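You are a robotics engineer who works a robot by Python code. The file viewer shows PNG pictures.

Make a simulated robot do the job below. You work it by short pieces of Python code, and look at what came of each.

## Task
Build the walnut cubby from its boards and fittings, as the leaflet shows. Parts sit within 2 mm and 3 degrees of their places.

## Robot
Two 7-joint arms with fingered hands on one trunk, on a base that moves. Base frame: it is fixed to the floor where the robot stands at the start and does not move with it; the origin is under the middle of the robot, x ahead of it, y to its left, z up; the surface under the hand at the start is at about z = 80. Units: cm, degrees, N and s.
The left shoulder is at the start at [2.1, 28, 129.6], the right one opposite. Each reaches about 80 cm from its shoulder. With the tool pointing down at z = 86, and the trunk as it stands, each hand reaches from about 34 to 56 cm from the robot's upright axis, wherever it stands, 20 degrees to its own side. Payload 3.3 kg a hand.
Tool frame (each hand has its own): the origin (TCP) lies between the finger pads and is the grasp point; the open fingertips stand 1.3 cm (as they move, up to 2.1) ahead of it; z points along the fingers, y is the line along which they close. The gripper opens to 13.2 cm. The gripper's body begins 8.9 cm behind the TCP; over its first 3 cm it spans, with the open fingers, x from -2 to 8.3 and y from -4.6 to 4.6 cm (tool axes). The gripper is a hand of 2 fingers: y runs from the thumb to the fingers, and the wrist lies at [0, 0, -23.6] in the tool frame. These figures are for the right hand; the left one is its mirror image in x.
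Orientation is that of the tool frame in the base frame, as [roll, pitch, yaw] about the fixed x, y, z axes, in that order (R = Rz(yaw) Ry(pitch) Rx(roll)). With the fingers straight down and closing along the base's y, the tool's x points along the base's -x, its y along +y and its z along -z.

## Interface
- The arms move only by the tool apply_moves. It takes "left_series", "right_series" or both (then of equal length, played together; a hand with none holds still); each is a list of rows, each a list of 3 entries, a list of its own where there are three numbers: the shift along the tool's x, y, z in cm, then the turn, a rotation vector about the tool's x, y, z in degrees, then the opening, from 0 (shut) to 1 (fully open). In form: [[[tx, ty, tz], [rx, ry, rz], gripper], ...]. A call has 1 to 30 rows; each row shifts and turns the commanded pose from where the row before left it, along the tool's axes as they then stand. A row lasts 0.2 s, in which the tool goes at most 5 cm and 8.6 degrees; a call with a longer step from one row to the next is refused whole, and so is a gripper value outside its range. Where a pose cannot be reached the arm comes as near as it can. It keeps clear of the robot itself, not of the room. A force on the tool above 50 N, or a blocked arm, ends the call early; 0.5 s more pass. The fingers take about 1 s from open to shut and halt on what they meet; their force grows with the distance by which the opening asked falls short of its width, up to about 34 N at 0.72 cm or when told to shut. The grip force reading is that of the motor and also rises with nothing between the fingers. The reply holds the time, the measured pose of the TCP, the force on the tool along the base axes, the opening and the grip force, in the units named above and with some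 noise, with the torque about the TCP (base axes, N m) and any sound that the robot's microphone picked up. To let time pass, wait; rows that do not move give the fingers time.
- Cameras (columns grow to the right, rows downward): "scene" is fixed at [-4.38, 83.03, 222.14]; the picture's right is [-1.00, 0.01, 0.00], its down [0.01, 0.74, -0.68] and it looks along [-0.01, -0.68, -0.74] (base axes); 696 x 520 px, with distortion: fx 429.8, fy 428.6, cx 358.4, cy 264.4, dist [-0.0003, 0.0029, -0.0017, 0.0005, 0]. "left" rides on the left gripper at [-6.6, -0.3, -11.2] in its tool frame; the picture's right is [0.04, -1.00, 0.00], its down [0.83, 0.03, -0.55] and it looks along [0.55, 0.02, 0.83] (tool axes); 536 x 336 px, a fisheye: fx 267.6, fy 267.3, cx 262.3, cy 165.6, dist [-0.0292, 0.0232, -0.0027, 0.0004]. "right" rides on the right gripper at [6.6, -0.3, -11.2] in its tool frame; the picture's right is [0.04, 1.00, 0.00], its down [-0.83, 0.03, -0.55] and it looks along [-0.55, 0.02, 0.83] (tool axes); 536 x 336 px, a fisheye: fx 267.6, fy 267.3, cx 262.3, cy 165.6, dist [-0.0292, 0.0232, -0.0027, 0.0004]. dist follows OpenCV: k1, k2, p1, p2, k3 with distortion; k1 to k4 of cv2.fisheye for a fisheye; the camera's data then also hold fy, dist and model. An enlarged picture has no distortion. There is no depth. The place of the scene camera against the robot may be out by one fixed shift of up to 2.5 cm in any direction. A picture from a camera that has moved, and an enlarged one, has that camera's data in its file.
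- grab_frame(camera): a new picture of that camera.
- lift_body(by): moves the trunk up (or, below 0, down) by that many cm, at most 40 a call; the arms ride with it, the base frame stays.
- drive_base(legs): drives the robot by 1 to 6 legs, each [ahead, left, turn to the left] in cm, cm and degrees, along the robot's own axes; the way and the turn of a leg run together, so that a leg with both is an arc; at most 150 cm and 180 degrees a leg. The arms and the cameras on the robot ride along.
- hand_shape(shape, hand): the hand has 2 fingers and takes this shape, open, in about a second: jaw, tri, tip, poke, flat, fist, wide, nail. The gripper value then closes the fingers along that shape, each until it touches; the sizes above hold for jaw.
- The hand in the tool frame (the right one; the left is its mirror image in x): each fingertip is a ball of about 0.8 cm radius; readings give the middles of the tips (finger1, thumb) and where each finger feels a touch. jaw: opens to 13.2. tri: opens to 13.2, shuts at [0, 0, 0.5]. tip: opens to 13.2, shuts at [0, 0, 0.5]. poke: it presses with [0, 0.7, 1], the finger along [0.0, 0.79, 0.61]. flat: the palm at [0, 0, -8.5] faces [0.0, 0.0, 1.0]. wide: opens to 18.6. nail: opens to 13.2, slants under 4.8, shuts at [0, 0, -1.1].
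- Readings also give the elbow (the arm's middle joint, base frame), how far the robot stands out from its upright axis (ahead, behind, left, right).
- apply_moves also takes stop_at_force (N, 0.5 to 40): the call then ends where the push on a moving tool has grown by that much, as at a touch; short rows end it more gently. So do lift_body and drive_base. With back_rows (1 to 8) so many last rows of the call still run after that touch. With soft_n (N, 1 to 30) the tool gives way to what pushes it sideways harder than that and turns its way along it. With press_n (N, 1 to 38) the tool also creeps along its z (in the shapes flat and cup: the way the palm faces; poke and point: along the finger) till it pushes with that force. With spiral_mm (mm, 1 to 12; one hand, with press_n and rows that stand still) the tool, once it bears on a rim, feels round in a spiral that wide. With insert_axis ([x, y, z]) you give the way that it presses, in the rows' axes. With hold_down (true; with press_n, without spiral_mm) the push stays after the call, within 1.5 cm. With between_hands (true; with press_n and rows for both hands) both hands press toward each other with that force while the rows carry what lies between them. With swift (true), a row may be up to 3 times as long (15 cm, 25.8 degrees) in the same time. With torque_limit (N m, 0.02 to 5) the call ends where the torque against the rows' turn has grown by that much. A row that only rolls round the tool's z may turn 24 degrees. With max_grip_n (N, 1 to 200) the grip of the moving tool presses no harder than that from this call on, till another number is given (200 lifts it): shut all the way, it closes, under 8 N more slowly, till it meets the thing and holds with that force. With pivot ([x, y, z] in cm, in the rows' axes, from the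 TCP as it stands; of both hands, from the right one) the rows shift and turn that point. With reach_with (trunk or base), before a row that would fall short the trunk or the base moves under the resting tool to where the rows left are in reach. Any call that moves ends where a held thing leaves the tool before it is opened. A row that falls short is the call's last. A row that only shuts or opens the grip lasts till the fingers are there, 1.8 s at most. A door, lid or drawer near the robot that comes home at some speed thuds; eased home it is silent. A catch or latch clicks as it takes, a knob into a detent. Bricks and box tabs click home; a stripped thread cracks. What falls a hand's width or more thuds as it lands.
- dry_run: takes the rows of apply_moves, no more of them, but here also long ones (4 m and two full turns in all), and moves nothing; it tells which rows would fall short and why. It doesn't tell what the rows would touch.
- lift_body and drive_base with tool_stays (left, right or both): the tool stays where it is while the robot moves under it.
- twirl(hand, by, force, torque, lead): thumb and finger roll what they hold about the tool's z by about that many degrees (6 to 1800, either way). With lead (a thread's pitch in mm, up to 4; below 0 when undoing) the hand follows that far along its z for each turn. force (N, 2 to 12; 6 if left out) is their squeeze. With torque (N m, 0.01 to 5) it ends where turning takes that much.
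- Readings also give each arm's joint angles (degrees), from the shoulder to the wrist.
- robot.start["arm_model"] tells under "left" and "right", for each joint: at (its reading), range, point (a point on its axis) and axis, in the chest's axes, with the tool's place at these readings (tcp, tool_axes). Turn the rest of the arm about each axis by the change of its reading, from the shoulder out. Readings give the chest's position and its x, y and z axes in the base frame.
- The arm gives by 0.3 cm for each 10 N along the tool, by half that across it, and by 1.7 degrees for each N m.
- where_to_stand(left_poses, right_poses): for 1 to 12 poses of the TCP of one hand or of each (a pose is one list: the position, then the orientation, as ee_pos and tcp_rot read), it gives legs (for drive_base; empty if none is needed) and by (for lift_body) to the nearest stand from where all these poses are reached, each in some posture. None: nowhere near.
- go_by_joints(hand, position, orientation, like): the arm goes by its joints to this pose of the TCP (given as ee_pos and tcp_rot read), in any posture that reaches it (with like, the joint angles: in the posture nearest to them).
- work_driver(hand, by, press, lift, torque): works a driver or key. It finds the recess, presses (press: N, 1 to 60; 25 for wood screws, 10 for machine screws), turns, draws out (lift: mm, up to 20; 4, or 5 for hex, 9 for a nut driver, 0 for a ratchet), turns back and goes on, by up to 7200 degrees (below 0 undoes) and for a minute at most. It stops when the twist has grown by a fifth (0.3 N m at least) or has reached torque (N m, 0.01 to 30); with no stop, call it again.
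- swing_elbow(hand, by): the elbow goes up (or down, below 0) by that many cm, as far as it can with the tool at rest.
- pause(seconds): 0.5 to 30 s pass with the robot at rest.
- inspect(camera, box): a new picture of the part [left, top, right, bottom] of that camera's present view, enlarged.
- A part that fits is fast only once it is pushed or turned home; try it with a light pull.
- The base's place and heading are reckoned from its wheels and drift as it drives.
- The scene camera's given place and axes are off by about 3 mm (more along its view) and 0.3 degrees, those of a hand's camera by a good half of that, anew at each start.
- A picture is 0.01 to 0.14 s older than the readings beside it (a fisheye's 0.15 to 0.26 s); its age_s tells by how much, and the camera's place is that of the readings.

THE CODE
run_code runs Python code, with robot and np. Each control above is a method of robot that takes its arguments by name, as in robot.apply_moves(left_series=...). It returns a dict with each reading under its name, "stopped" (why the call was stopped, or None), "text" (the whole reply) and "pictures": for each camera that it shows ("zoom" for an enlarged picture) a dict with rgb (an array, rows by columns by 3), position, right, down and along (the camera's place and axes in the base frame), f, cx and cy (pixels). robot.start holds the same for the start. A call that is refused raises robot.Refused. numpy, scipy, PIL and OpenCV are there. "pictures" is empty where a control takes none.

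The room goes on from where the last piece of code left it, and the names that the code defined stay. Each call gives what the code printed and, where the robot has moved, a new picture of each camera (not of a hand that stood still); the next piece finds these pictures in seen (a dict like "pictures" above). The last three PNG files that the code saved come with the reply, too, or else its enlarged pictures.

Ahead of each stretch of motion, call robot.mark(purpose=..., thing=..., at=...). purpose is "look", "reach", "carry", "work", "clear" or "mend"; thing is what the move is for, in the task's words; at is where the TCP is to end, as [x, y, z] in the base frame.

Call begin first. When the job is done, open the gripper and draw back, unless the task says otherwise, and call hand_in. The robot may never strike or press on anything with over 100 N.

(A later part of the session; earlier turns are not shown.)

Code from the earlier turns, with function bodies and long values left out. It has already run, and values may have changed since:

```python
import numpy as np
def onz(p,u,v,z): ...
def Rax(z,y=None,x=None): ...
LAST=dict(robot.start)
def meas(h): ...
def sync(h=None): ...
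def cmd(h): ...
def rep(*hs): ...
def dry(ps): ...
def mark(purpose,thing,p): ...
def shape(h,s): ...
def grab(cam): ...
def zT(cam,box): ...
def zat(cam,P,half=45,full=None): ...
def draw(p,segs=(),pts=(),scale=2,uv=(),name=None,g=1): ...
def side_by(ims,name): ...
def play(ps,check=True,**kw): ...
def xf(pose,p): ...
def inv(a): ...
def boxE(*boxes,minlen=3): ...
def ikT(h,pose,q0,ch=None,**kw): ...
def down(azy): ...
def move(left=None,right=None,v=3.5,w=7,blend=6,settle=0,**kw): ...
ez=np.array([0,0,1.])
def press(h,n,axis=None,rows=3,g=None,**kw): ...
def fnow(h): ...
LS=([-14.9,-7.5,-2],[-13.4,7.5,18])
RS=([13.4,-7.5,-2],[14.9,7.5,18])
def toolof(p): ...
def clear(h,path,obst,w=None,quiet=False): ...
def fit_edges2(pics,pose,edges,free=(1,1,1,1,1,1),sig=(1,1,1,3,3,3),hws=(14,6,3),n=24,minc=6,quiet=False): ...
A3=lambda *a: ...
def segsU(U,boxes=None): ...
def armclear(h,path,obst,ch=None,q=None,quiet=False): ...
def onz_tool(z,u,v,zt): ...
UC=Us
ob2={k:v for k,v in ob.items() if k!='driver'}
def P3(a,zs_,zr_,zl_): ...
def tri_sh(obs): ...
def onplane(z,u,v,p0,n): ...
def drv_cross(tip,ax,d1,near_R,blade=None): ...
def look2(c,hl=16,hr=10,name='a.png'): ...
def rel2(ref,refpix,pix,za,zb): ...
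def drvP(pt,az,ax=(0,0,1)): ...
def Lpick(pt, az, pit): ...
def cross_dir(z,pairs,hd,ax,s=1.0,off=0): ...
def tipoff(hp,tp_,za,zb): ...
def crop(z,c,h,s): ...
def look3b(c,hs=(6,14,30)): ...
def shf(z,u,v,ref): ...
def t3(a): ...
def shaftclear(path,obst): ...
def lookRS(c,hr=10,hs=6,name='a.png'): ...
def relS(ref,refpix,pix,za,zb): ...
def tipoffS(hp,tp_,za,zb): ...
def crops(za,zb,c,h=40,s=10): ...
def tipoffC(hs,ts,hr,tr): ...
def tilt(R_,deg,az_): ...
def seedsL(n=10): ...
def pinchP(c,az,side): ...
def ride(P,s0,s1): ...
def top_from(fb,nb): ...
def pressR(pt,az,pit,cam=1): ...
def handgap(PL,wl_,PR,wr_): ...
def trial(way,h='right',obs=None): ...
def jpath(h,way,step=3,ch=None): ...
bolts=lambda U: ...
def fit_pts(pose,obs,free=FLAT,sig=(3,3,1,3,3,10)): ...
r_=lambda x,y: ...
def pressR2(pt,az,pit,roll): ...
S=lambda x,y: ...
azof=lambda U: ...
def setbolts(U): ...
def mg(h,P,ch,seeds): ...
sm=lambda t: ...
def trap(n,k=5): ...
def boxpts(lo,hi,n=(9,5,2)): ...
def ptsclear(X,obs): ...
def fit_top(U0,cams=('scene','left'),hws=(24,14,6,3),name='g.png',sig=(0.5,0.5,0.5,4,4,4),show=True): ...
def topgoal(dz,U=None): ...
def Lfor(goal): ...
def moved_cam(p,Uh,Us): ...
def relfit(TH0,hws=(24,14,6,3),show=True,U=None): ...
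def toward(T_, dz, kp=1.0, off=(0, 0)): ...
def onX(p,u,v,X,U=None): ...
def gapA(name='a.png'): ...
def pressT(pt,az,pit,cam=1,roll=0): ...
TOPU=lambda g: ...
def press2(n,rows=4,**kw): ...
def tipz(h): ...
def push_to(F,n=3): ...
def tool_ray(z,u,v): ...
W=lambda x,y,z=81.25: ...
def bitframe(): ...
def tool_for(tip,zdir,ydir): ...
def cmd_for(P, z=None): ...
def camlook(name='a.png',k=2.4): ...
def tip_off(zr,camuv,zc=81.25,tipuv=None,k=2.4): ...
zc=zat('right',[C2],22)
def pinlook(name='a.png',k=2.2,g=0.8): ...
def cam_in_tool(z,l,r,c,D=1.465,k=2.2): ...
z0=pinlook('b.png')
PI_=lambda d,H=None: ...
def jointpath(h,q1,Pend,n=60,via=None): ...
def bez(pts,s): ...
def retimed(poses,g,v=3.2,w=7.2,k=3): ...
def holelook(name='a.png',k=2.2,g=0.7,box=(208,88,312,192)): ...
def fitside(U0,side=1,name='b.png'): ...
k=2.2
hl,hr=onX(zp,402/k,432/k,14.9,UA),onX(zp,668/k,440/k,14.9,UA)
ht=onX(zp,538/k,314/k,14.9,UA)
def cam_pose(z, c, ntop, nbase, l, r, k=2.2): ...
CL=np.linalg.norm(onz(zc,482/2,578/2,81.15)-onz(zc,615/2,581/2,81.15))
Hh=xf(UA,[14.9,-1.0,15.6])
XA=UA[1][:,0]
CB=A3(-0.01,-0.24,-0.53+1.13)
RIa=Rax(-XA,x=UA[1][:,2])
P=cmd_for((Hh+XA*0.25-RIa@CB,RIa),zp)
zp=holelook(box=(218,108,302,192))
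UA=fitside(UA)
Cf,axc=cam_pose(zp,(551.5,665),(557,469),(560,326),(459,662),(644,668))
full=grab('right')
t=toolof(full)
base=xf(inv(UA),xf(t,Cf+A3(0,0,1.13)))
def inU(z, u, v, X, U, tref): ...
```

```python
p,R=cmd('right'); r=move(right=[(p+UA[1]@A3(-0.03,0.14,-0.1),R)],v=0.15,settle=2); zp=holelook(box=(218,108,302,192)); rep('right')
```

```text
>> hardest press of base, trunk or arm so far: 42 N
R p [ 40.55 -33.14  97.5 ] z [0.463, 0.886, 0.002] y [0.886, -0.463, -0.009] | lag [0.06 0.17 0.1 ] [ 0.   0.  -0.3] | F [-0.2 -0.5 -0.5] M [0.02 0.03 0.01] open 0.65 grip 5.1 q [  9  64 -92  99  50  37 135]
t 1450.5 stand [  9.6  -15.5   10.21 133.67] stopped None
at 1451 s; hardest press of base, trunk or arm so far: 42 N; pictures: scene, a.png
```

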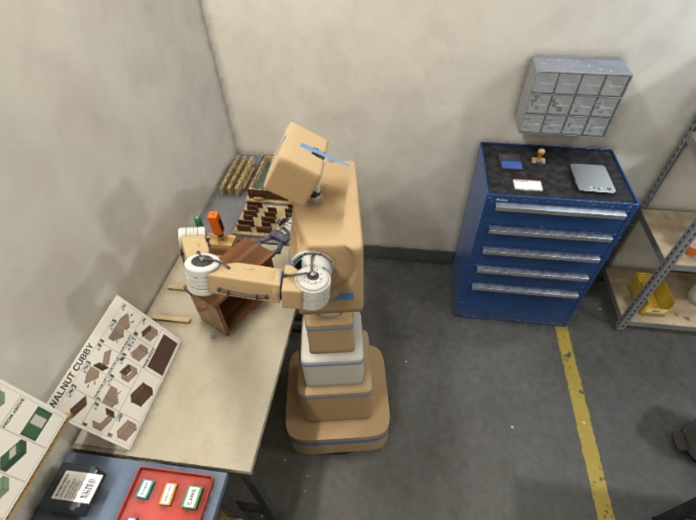

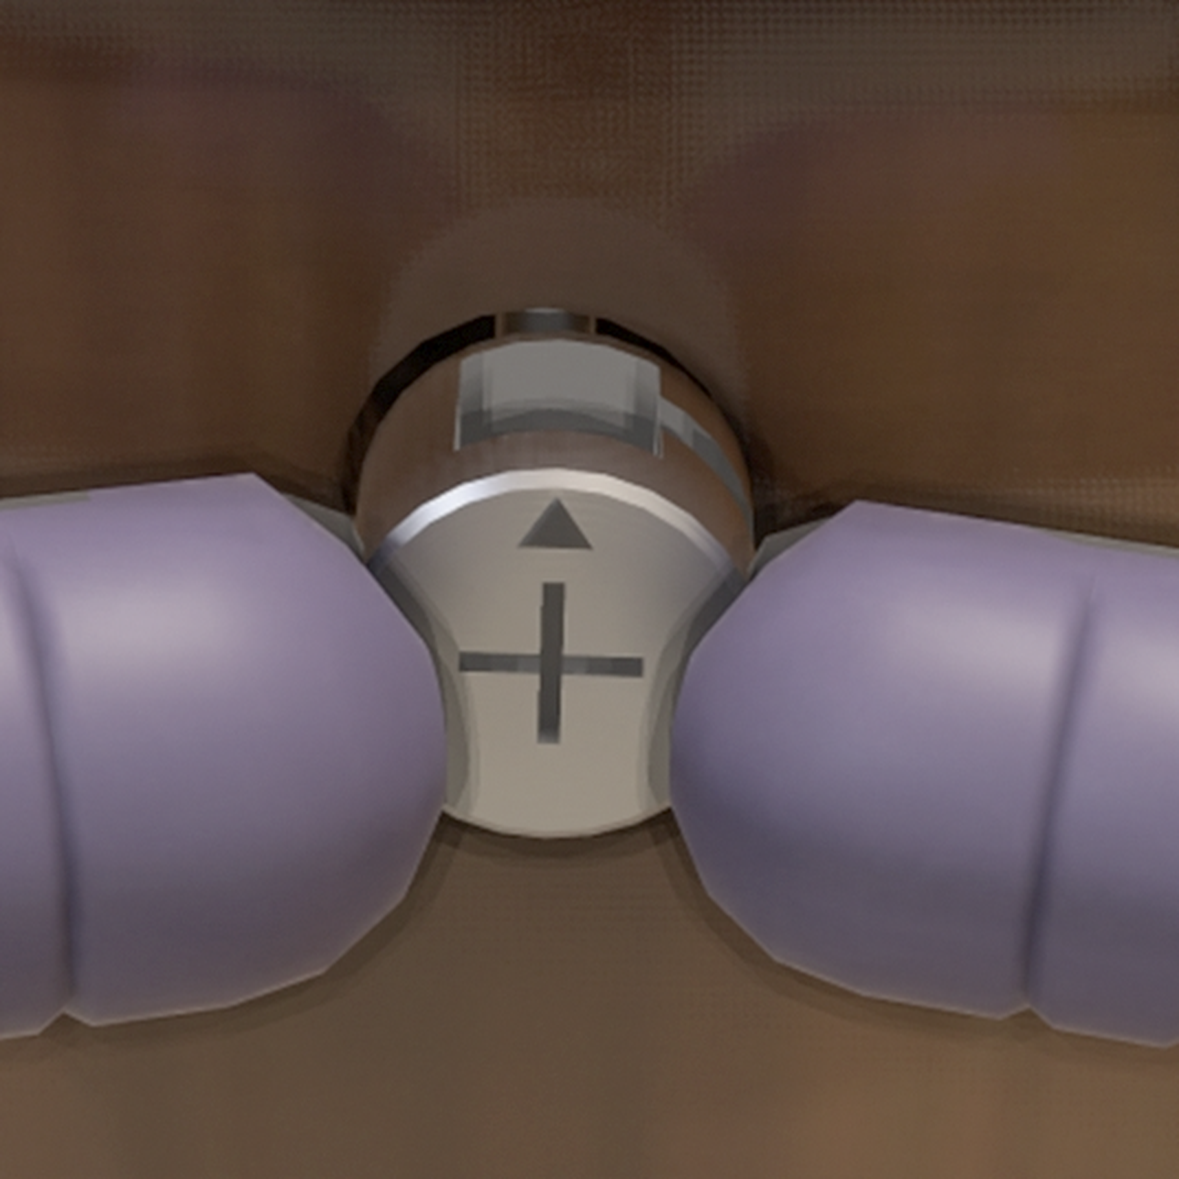

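```python
p,R=cmd('right'); pm=meas('right')[0]; mark('work','cam',p-XA*1.0)
r=move(right=[(p+UA[1]@A3(-0.15,-0.03,0),R),(p+UA[1]@A3(-1.15,-0.03,0),R)],v=0.15,blend=0.05,stop_at_force=3); zp=holelook(box=(218,108,302,192)); rep('right'); print(UA[1].T@(meas('right')[0]-pm),LAST['right_fingertips'],LAST.get('right_touch'))
```

```text
>> hardest press of base, trunk or arm so far: 42 N
>> stopped in row 4 (right hand): the force on the tool changed by as much as was asked; the commanded pose now lies on the row's line, as far along as the tool got
R p [ 40.46 -33.07  97.61] z [0.465, 0.885, 0.001] y [0.885, -0.465, -0.009] | lag [0. 0. 0.] [0. 0. 0.] | F [-1.6  0.1  1.9] M [0.01 0.01 0.01] open 0.69 grip 4.5 q [  9  63 -92  99  50  36 135]
t 1451.8 stand [  9.6  -15.5   10.21 133.67] stopped stopped in row 4 (right hand): the force on the tool changed by as much as was asked; the commanded pose now lies on the row's line, as far along as the tool got
[-0.02 -0.11  0.11] [[-0.01, 1.0, -1.1], [-0.06, -1.43, -1.15]] [[0.04, 0.48, -0.46], [0.05, -0.76, -0.42]]
at 1452 s; hardest press of base, trunk or arm so far: 42 N; pictures: scene, a.png
```

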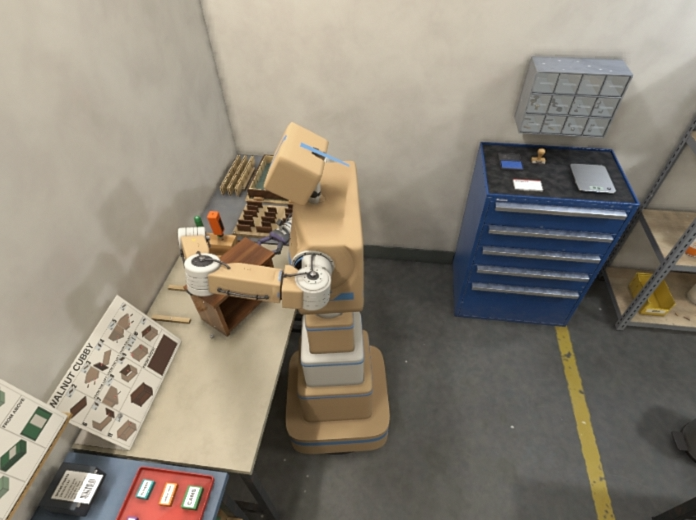

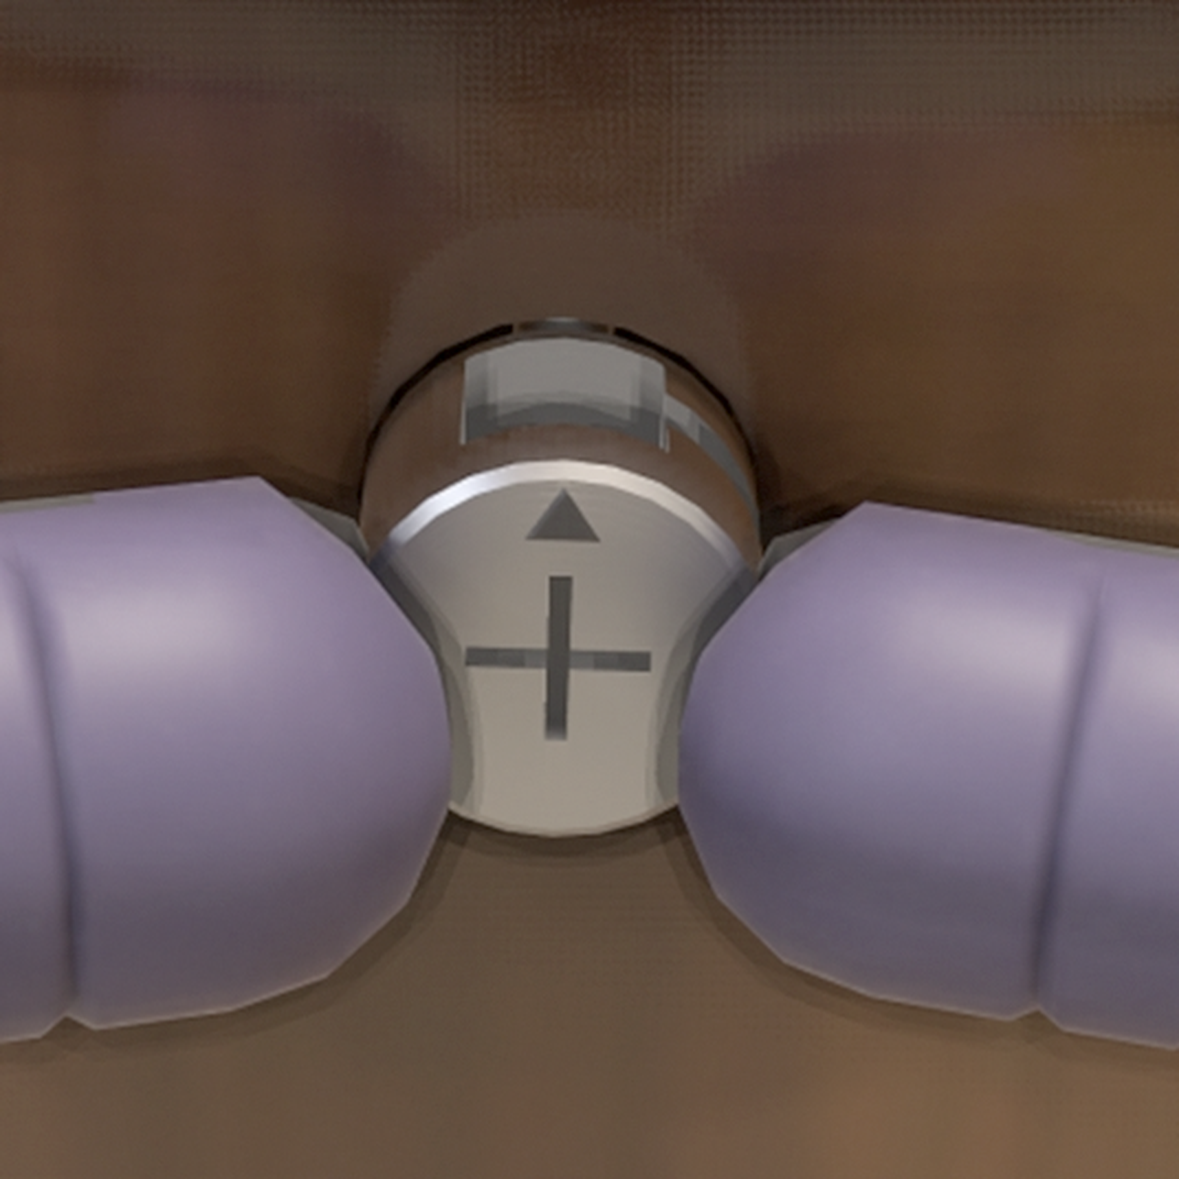

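```python
sync('left'); mark('work','cubby',cmd('left')[0]-ez*0.6); r=press('left',25,axis=(0,0,-1),rows=6,hold_down=True)
mark('work','cam',cmd('right')[0]-XA*0.8); pm=meas('right')[0]; r=press('right',6,axis=-XA,rows=5); zp=holelook(box=(218,108,302,192)); rep(); print(UA[1].T@(meas('right')[0]-pm),LAST['right_fingertips'],LAST.get('right_touch'))
```

```text
>> hardest press of base, trunk or arm so far: 42 N
pressed [-0.13 -0.07 -0.08] mean [-0.53, 1.38, 21.17]
>> hardest press of base, trunk or arm so far: 42 N
pressed [ 0.18  0.51 -0.08] mean [0.14, -1.78, 1.68]
L p [ 54.59  -6.94 103.16] z [0.244, -0.11, -0.964] y [-0.454, -0.891, -0.013] | lag [0.12 0.06 0.02] [-0.   0.1 -0. ] | F [-0.7  1.7 23.9] M [ 0.13 -0.    0.  ] open 0.46 grip 0.1 q [  97   -3 -104   74  -66    0   41]
R p [ 40.58 -32.53  97.54] z [0.462, 0.887, 0.001] y [0.887, -0.462, -0.007] | lag [0. 0. 0.] [0. 0. 0.] | F [ 1.1 -2.4  2. ] M [ 0.01 -0.01 -0.02] open 0.68 grip 4.8 q [ 10  63 -92  99  49  36 135]
t 1455.0 stand [  9.61 -15.5   10.21 133.57] stopped None
[-0.53 -0.08 -0.08] [[0.04, 1.11, -1.09], [-0.01, -1.34, -1.15]] [[0.02, 0.54, -0.35], [-0.1, -0.73, -0.42]]
at 1455 s; hardest press of base, trunk or arm so far: 42 N; pictures: scene, right, a.png
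```

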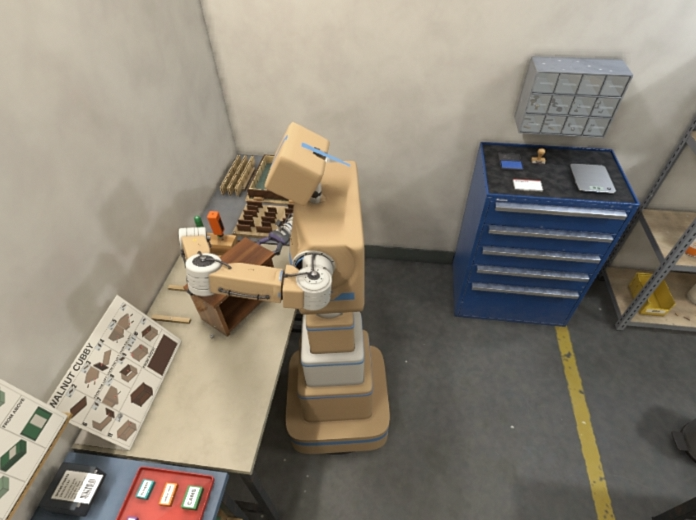

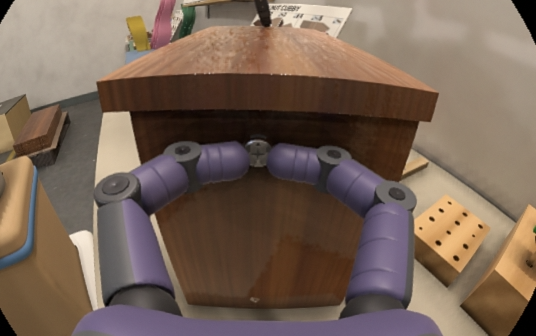

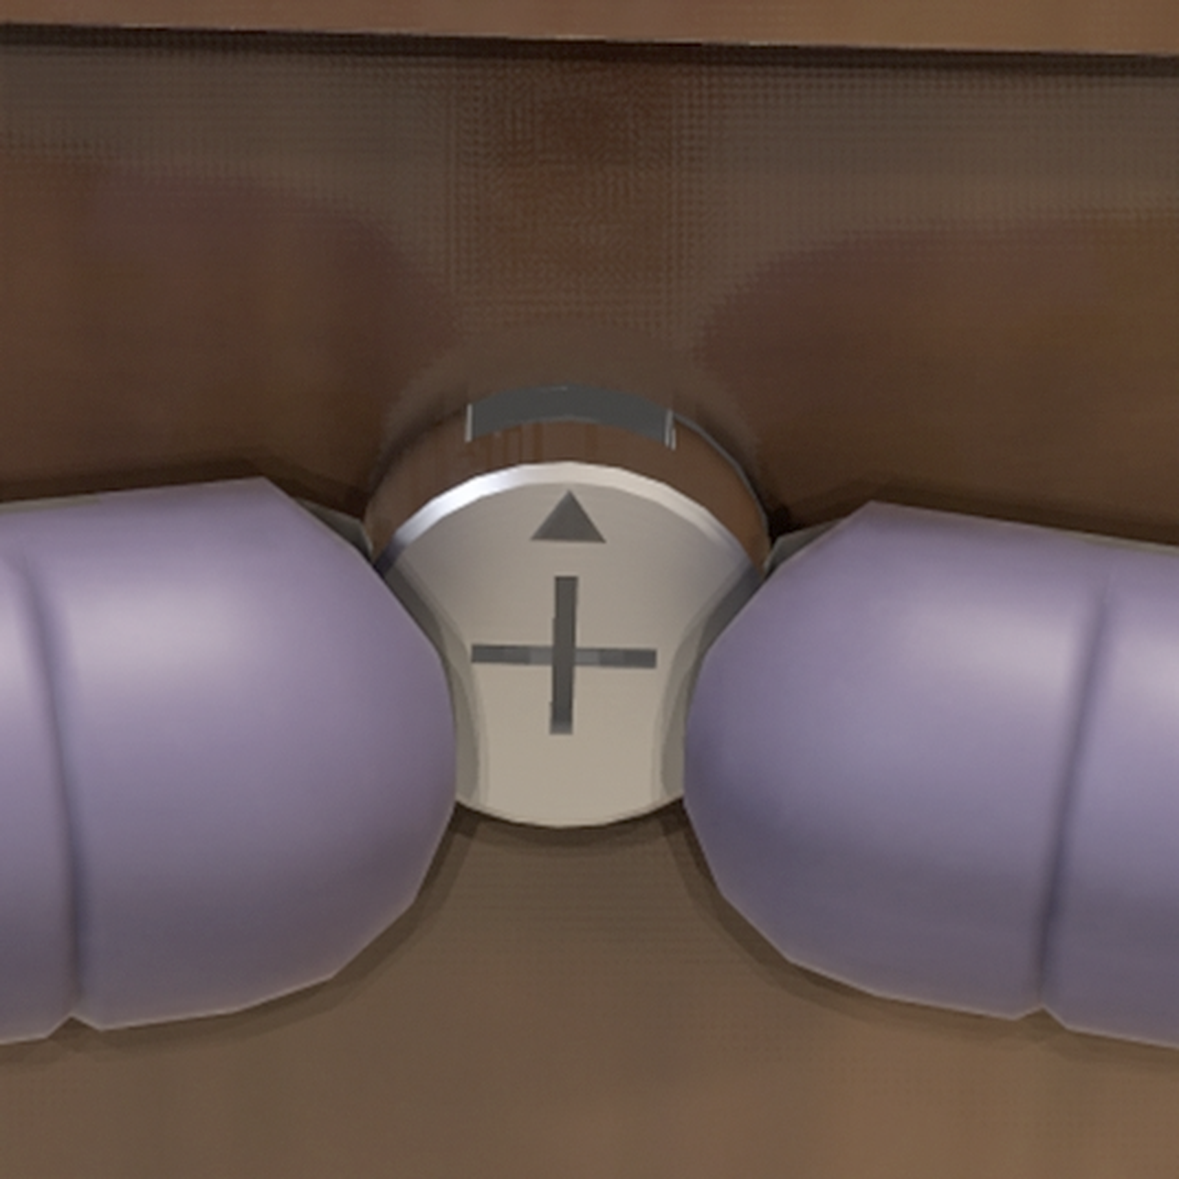

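```python
pm0=pm; r=press('right',6,axis=-XA,rows=5); print(UA[1].T@(meas('right')[0]-pm0),fnow('right')); z1=holelook('b.png',box=(218,108,302,192))
p,R=cmd('right')
r=play({'right':[(p+XA*0.15,R,0.12),(p+XA*0.6,R,0.12),(p+XA*0.95,R,0.12),(p+XA*0.95,R,0.0),(p+XA*0.95,R,0.0)]},check=False); zp=holelook(box=(218,108,302,192)); rep()
```

```text
>> hardest press of base, trunk or arm so far: 42 N
pressed [ 0.34  0.39 -0.08] mean [0.52, -2.6, 1.95]
[-1.03  0.05 -0.16] [ 2.78 -3.57  0.5 ]
>> hardest press of base, trunk or arm so far: 42 N
L p [ 54.6   -6.91 103.19] z [0.244, -0.11, -0.964] y [-0.454, -0.891, -0.013] | lag [0.14 0.09 0.05] [-0.   0.1 -0. ] | F [-1.4  2.8 25.2] M [ 0.12 -0.04 -0.01] open 0.27 grip 0.0 q [  97   -3 -104   74  -66    0   41]
R p [ 40.54 -32.93  97.69] z [0.463, 0.886, 0.001] y [0.886, -0.463, -0.007] | lag [0.06 0.06 0.24] [ 0. -0. -0.] | F [ 0.8 -1.4  0.1] M [-0.04 -0.01 -0.05] open 0.01 grip 4.9 q [  9  63 -91  99  50  36 135]
t 1459.1 stand [  9.6  -15.5   10.21 133.57] stopped None
at 1459 s; hardest press of base, trunk or arm so far: 42 N; pictures: scene, right, b.png, a.png
```

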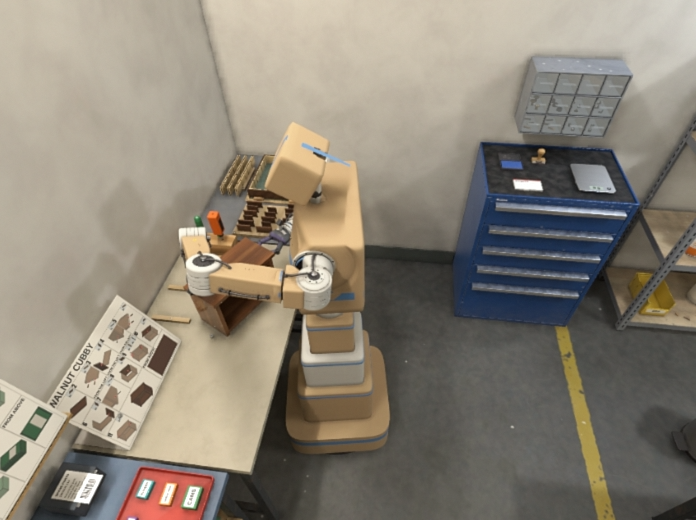

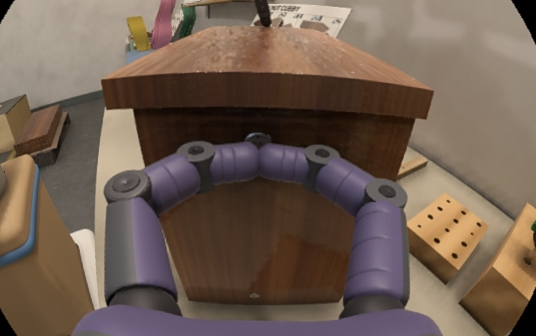

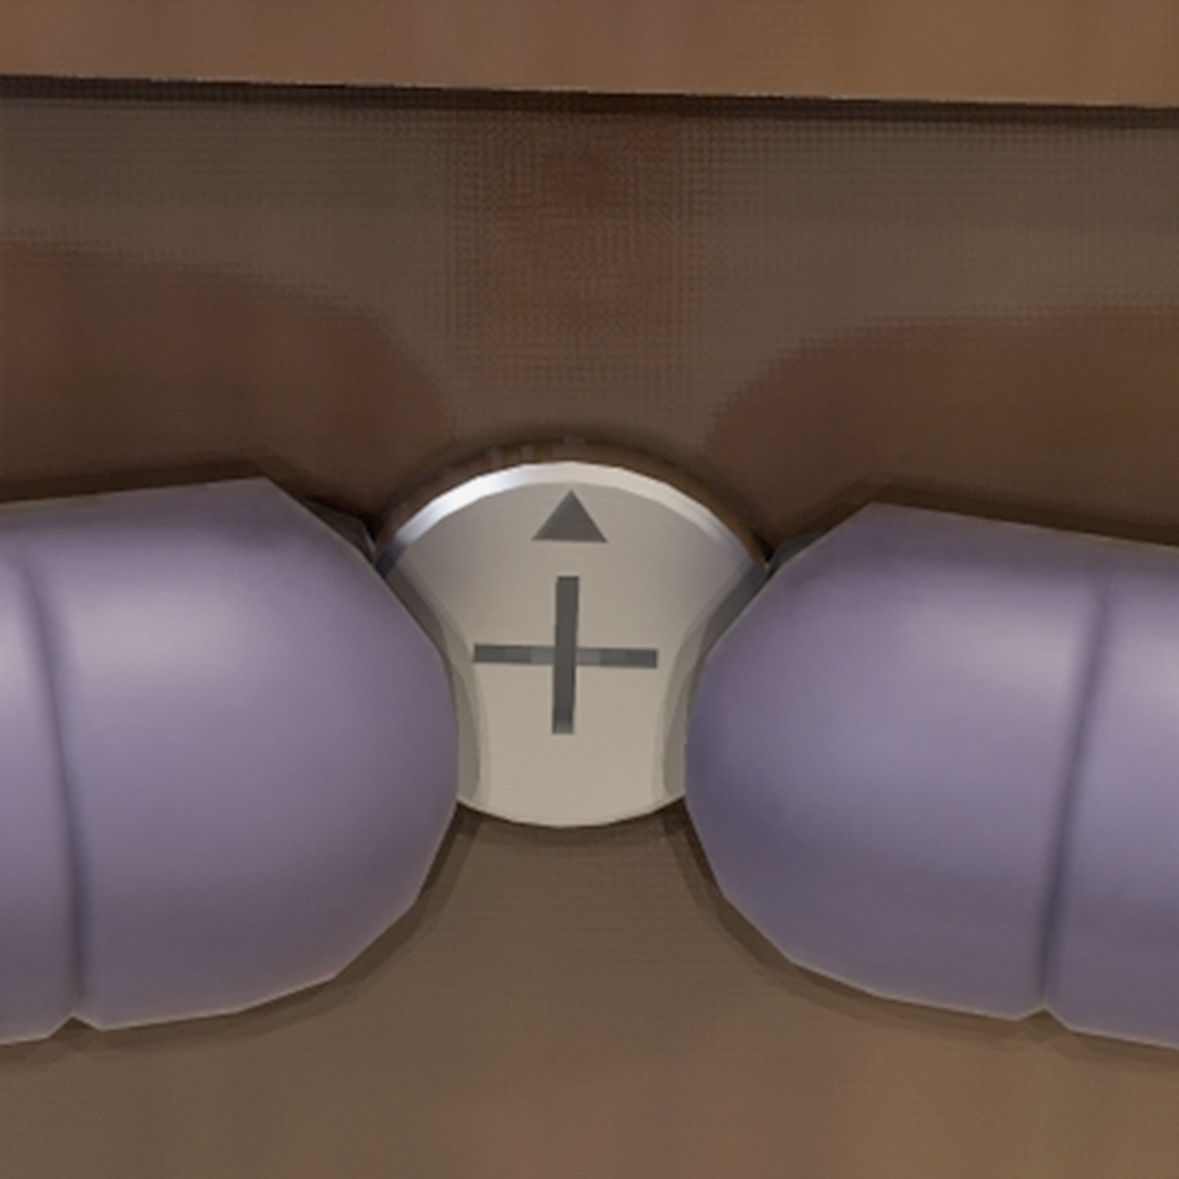

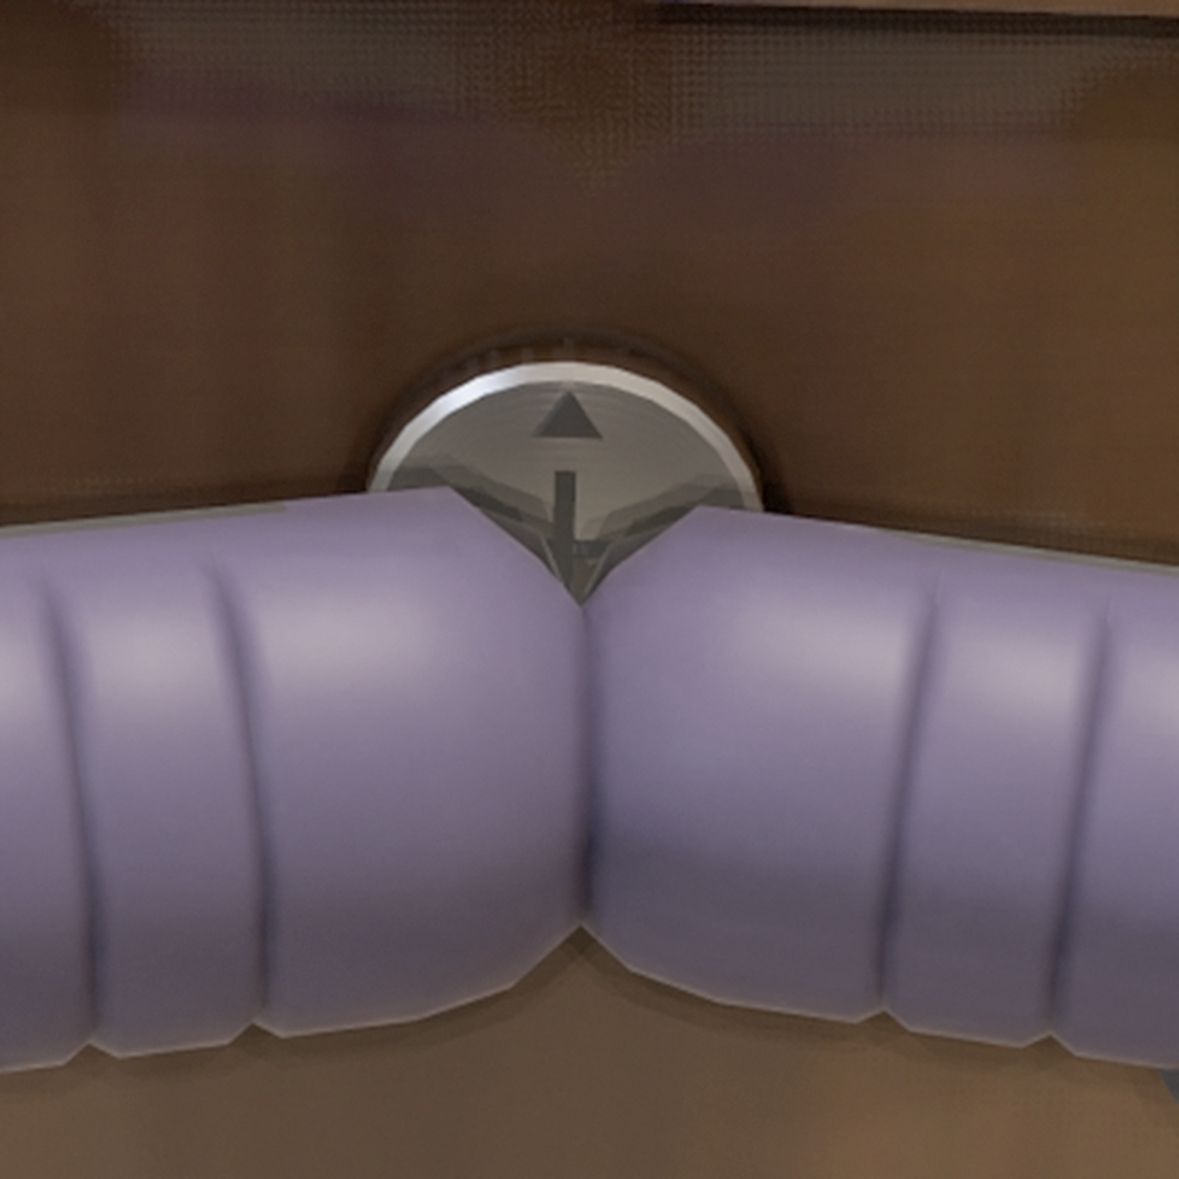

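```python
p,R=cmd('right'); r=play({'right':[(p-XA*0.25-ez*0.1,R,0.0)]},check=False); r=press('right',10,axis=-XA,rows=5); print(UA[1].T@(meas('right')[0]-pm0),fnow('right'),LAST['right_fingertips'])
p,R=cmd('right'); mark('clear','cam',p+XA*3); r=move(right=[(p+XA*3.2,R,0.0)],v=1.3); rep()
zp=holelook(box=(222,84,298,160))
```

```text
>> hardest press of base, trunk or arm so far: 42 N
>> hardest press of base, trunk or arm so far: 42 N
pressed [ 0.18  0.59 -0.01] mean [-2.85, -3.81, 0.87]
[-1.02  0.06 -0.3 ] [-5.25 -8.45  1.6 ] [[-0.02, 0.51, -1.23], [-0.06, -0.66, -1.22]]
>> hardest press of base, trunk or arm so far: 42 N
L p [ 54.61  -6.93 103.17] z [0.244, -0.11, -0.964] y [-0.454, -0.891, -0.013] | lag [0.14 0.07 0.03] [-0.   0.1 -0. ] | F [-2.2  2.2 23.8] M [0.08 0.   0.01] open 0.33 grip 0.1 q [  97   -3 -104   74  -66    0   41]
R p [ 39.72 -34.73  97.41] z [0.463, 0.886, 0.001] y [0.886, -0.463, -0.007] | lag [0.27 0.27 0.12] [-0.  0.  0.] | F [-0.3 -0.   0.4] M [-0.02  0.06  0.  ] open 0.01 grip 4.9 q [  7  65 -90  97  52  39 137]
t 1462.3 stand [  9.61 -15.5   10.21 133.66] stopped None
at 1462 s; hardest press of base, trunk or arm so far: 42 N; pictures: scene, right, a.png
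```

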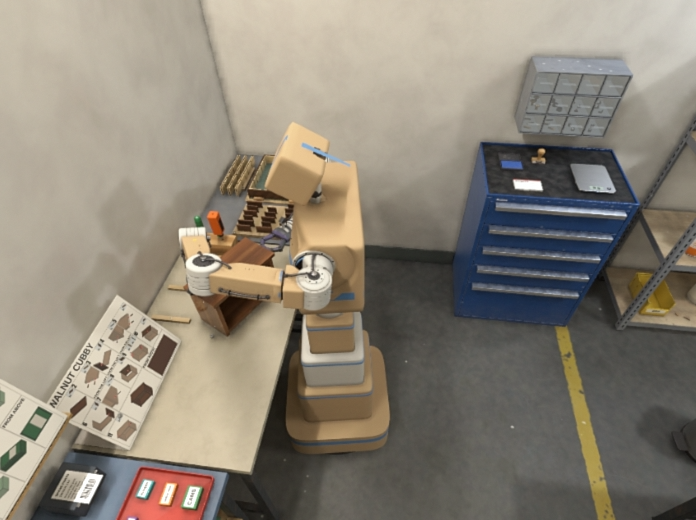

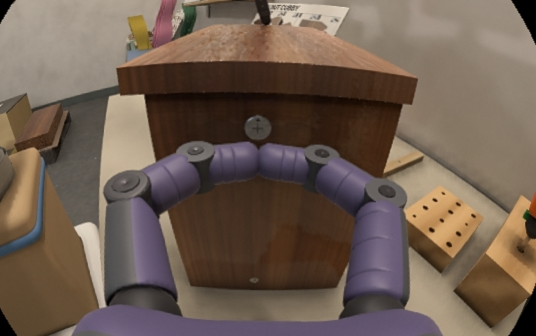

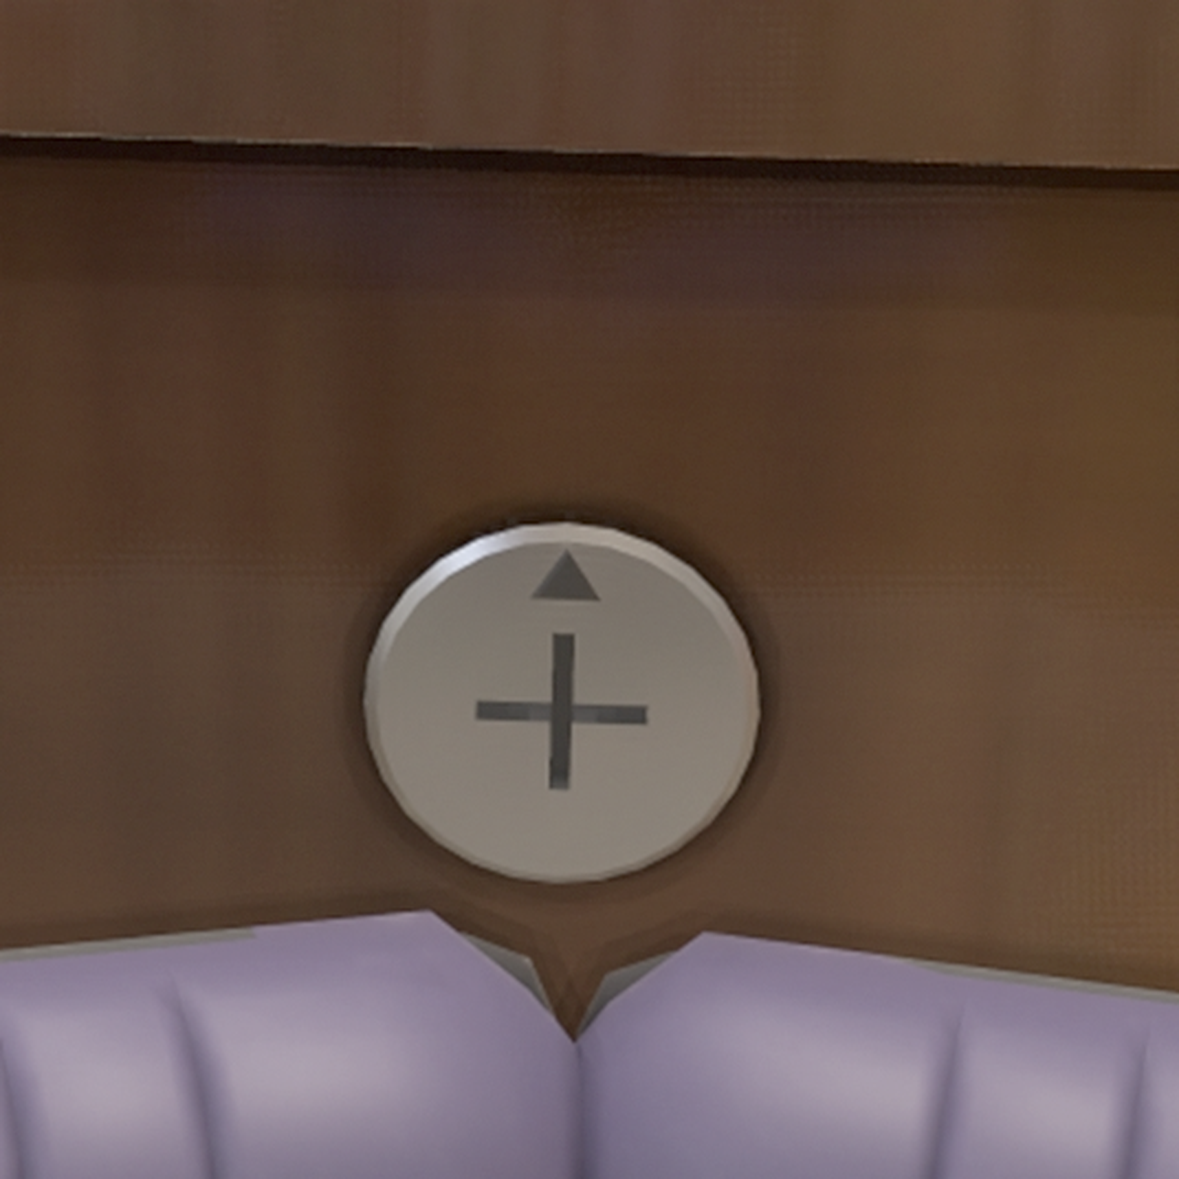

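```python
zz_=zT('right',[238,106,278,146]); draw(zz_,scale=2.4,g=0.45,name='a.png'); UA=fitside(UA); full=grab('right'); t=toolof(full)
print('face centre at X=14.9:',inU(zp,561.5/2.2,712/2.2,14.9,UA,t),' at 15.0:',inU(zp,561.5/2.2,712/2.2,15.0,UA,t))
```

```text
fit: d [ 0.03 -0.21  0.07  0.02 -0.1  -0.07] inliers 172/318
face centre at X=14.9: [14.9  -1.01 15.51]  at 15.0: [15.   -1.01 15.56]
at 1462 s; hardest press of base, trunk or arm so far: 42 N; pictures: a.png, b.png
```

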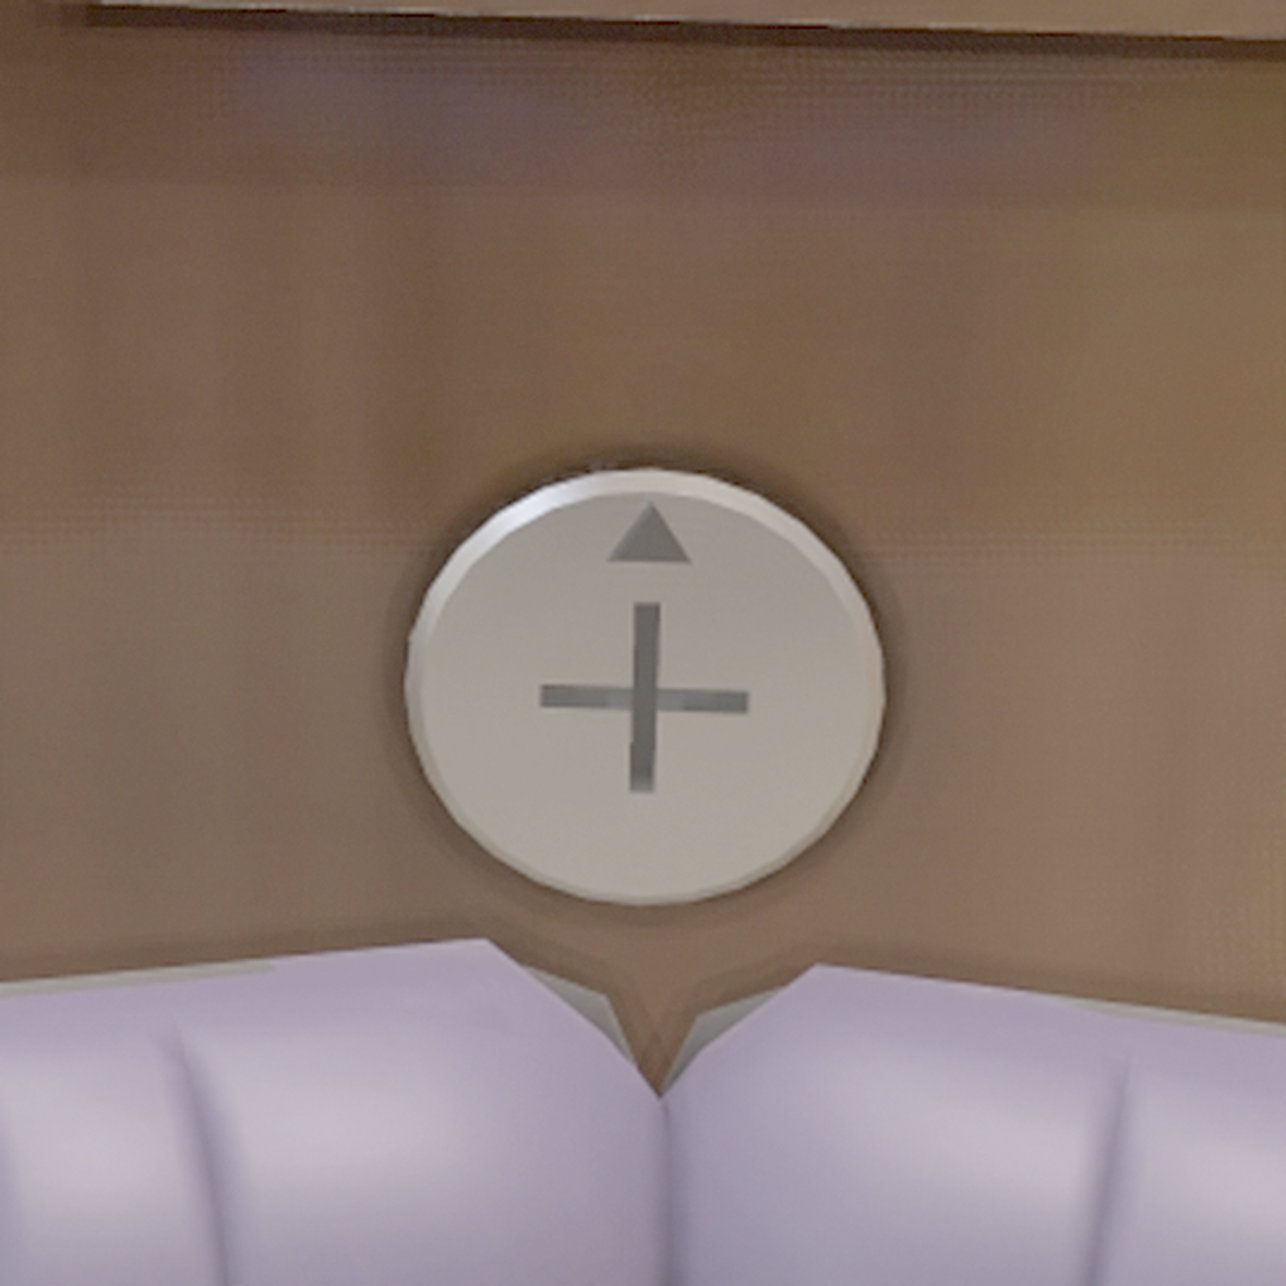

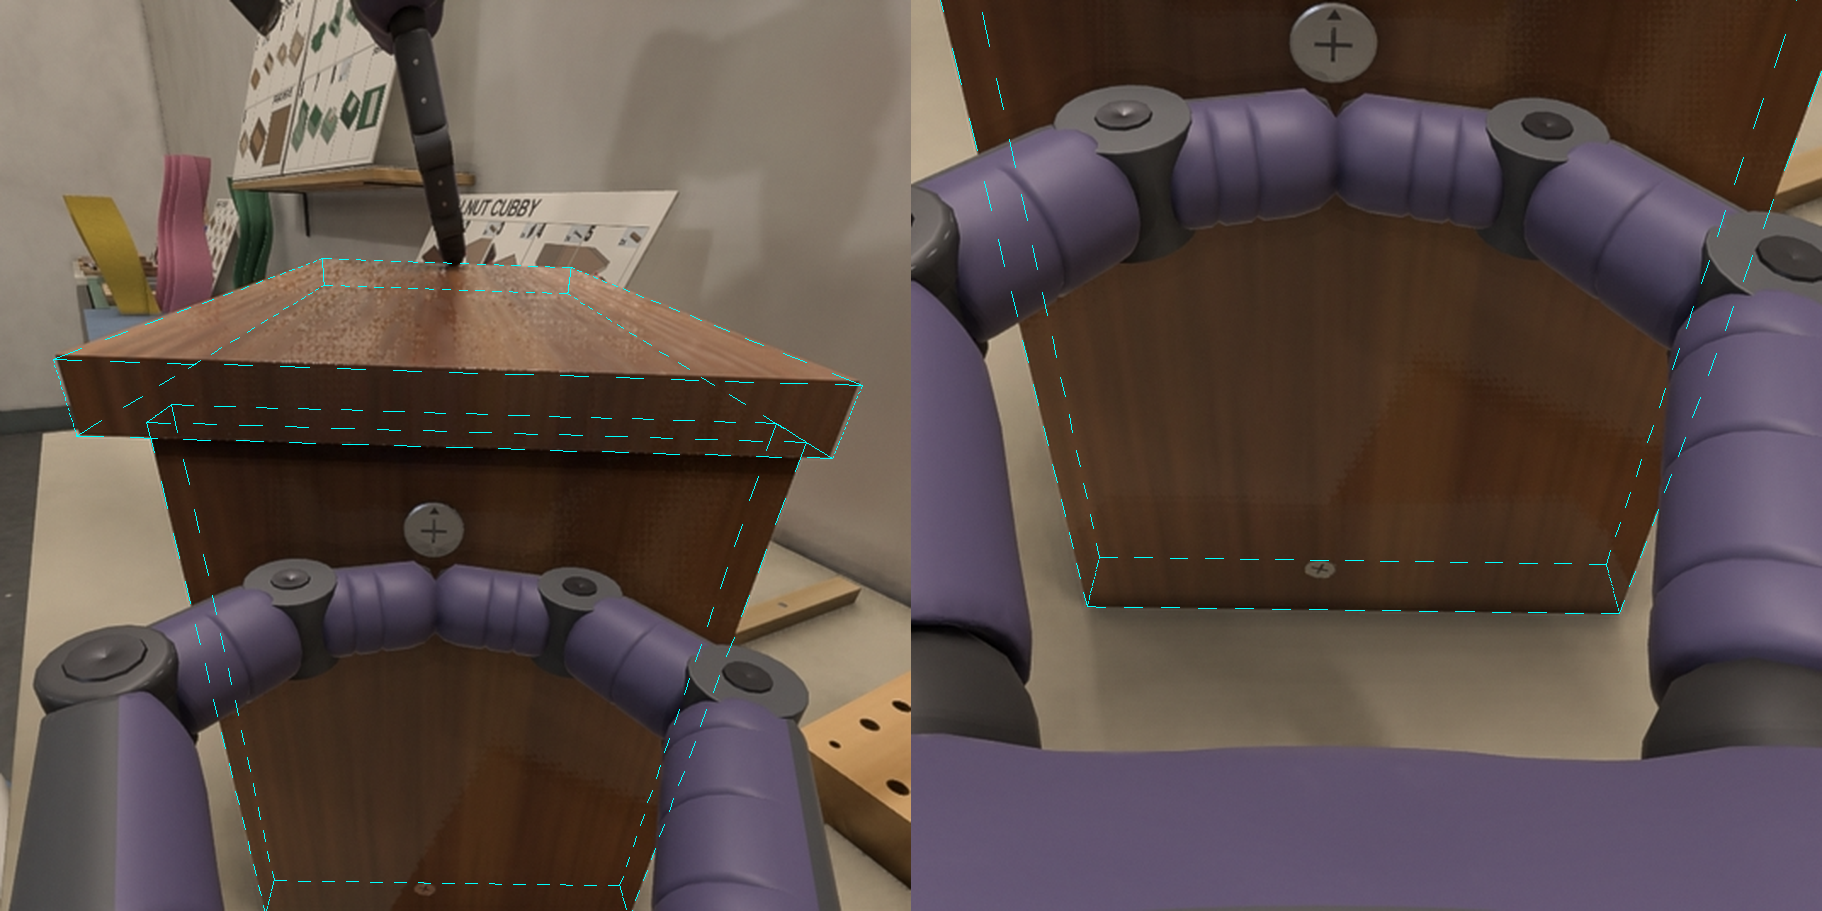

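```python
sync('right'); ENT=(A3(56.0,-49.2,95.6),down(88))
qE=ikT('right',ENT,np.array([85,48,-115,86,-61,5,48.]),None,iters=30)[0]; print(qE.round())
jp=jointpath('right',qE,ENT,60); p,R=cmd('right')
poses=[(p,R)]+[(bez([p,A3(39,-41,97),A3(49,-46,96),ENT[0]],(i+1)/60),x[1]) for i,x in enumerate(jp)]
ps=retimed(poses,0.0); print(len(ps)); dry({'right':ps}); c=clear('right',ps,ob2,w=1); armclear('right',ps,ob2); clear('right',[ENT+(1.0,)],ob2)
```

```text
[  90.   51. -109.   85.  -71.    2.   46.]
22
dry(22): every row is in reach
right fingertips at the last pose, as now bent (base frame): [[49.8, -55.8, 96.7], [49.7, -57.0, 96.8]]
right {'A': (1.7, 0, [0.0, 1.3, 0.5]), 'panel': (5.7, 0, [0.0, 1.3, 0.5]), 'driver': (4.5, 21, [0.0, 2.4, -10.7]), 'top': (2.2, 0, [0.0, 1.3, 0.5]), 'rack': (4.5, 0, [0.0, 0.0, -25.0])}
right arm {'rack': (4.9, 0)}
right {'driver': (4.5, 0, [0.0, 2.4, -10.7]), 'rack': (5.3, 0, [0.0, -7.4, 0.5])}
at 1462 s; hardest press of base, trunk or arm so far: 42 N; pictures: scene
```

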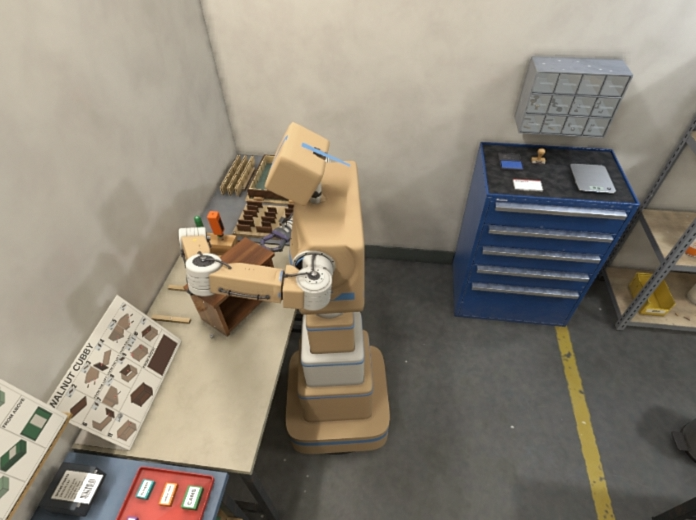

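```python
mark('reach','driver',ENT[0]); r=play({'right':ps}); r=shape('right','jaw'); rep('right')
def drvlook():
    zr=zat('right',[A3(65,-49.3,86),A3(65,-49.3,101)],45); zs=zat('scene',[A3(65,-49,84),A3(65,-49,104),A3(55,-49,96)],10); side_by([draw(zs,scale=1.2),draw(zr,scale=1.6)],'a.png'); return zs,zr
zs,zr=drvlook()
```

```text
>> hardest press of base, trunk or arm so far: 42 N
>> hardest press of base, trunk or arm so far: 42 N
R p [ 55.94 -49.1   95.58] z [-0.002, 0.002, -1.0] y [0.033, 0.999, 0.002] | lag [-0.06  0.1  -0.02] [0.1 0.1 0.1] | F [ 1.1 -0.7 -0.4] M [ 0.   -0.01  0.  ] open 12.49 grip 0.0 q [  88   52 -104   86  -74    0   46]
t 1468.1 stand [  9.6  -15.5   10.21 133.7 ] stopped None
at 1468 s; hardest press of base, trunk or arm so far: 42 N; pictures: scene, right, a.png
```

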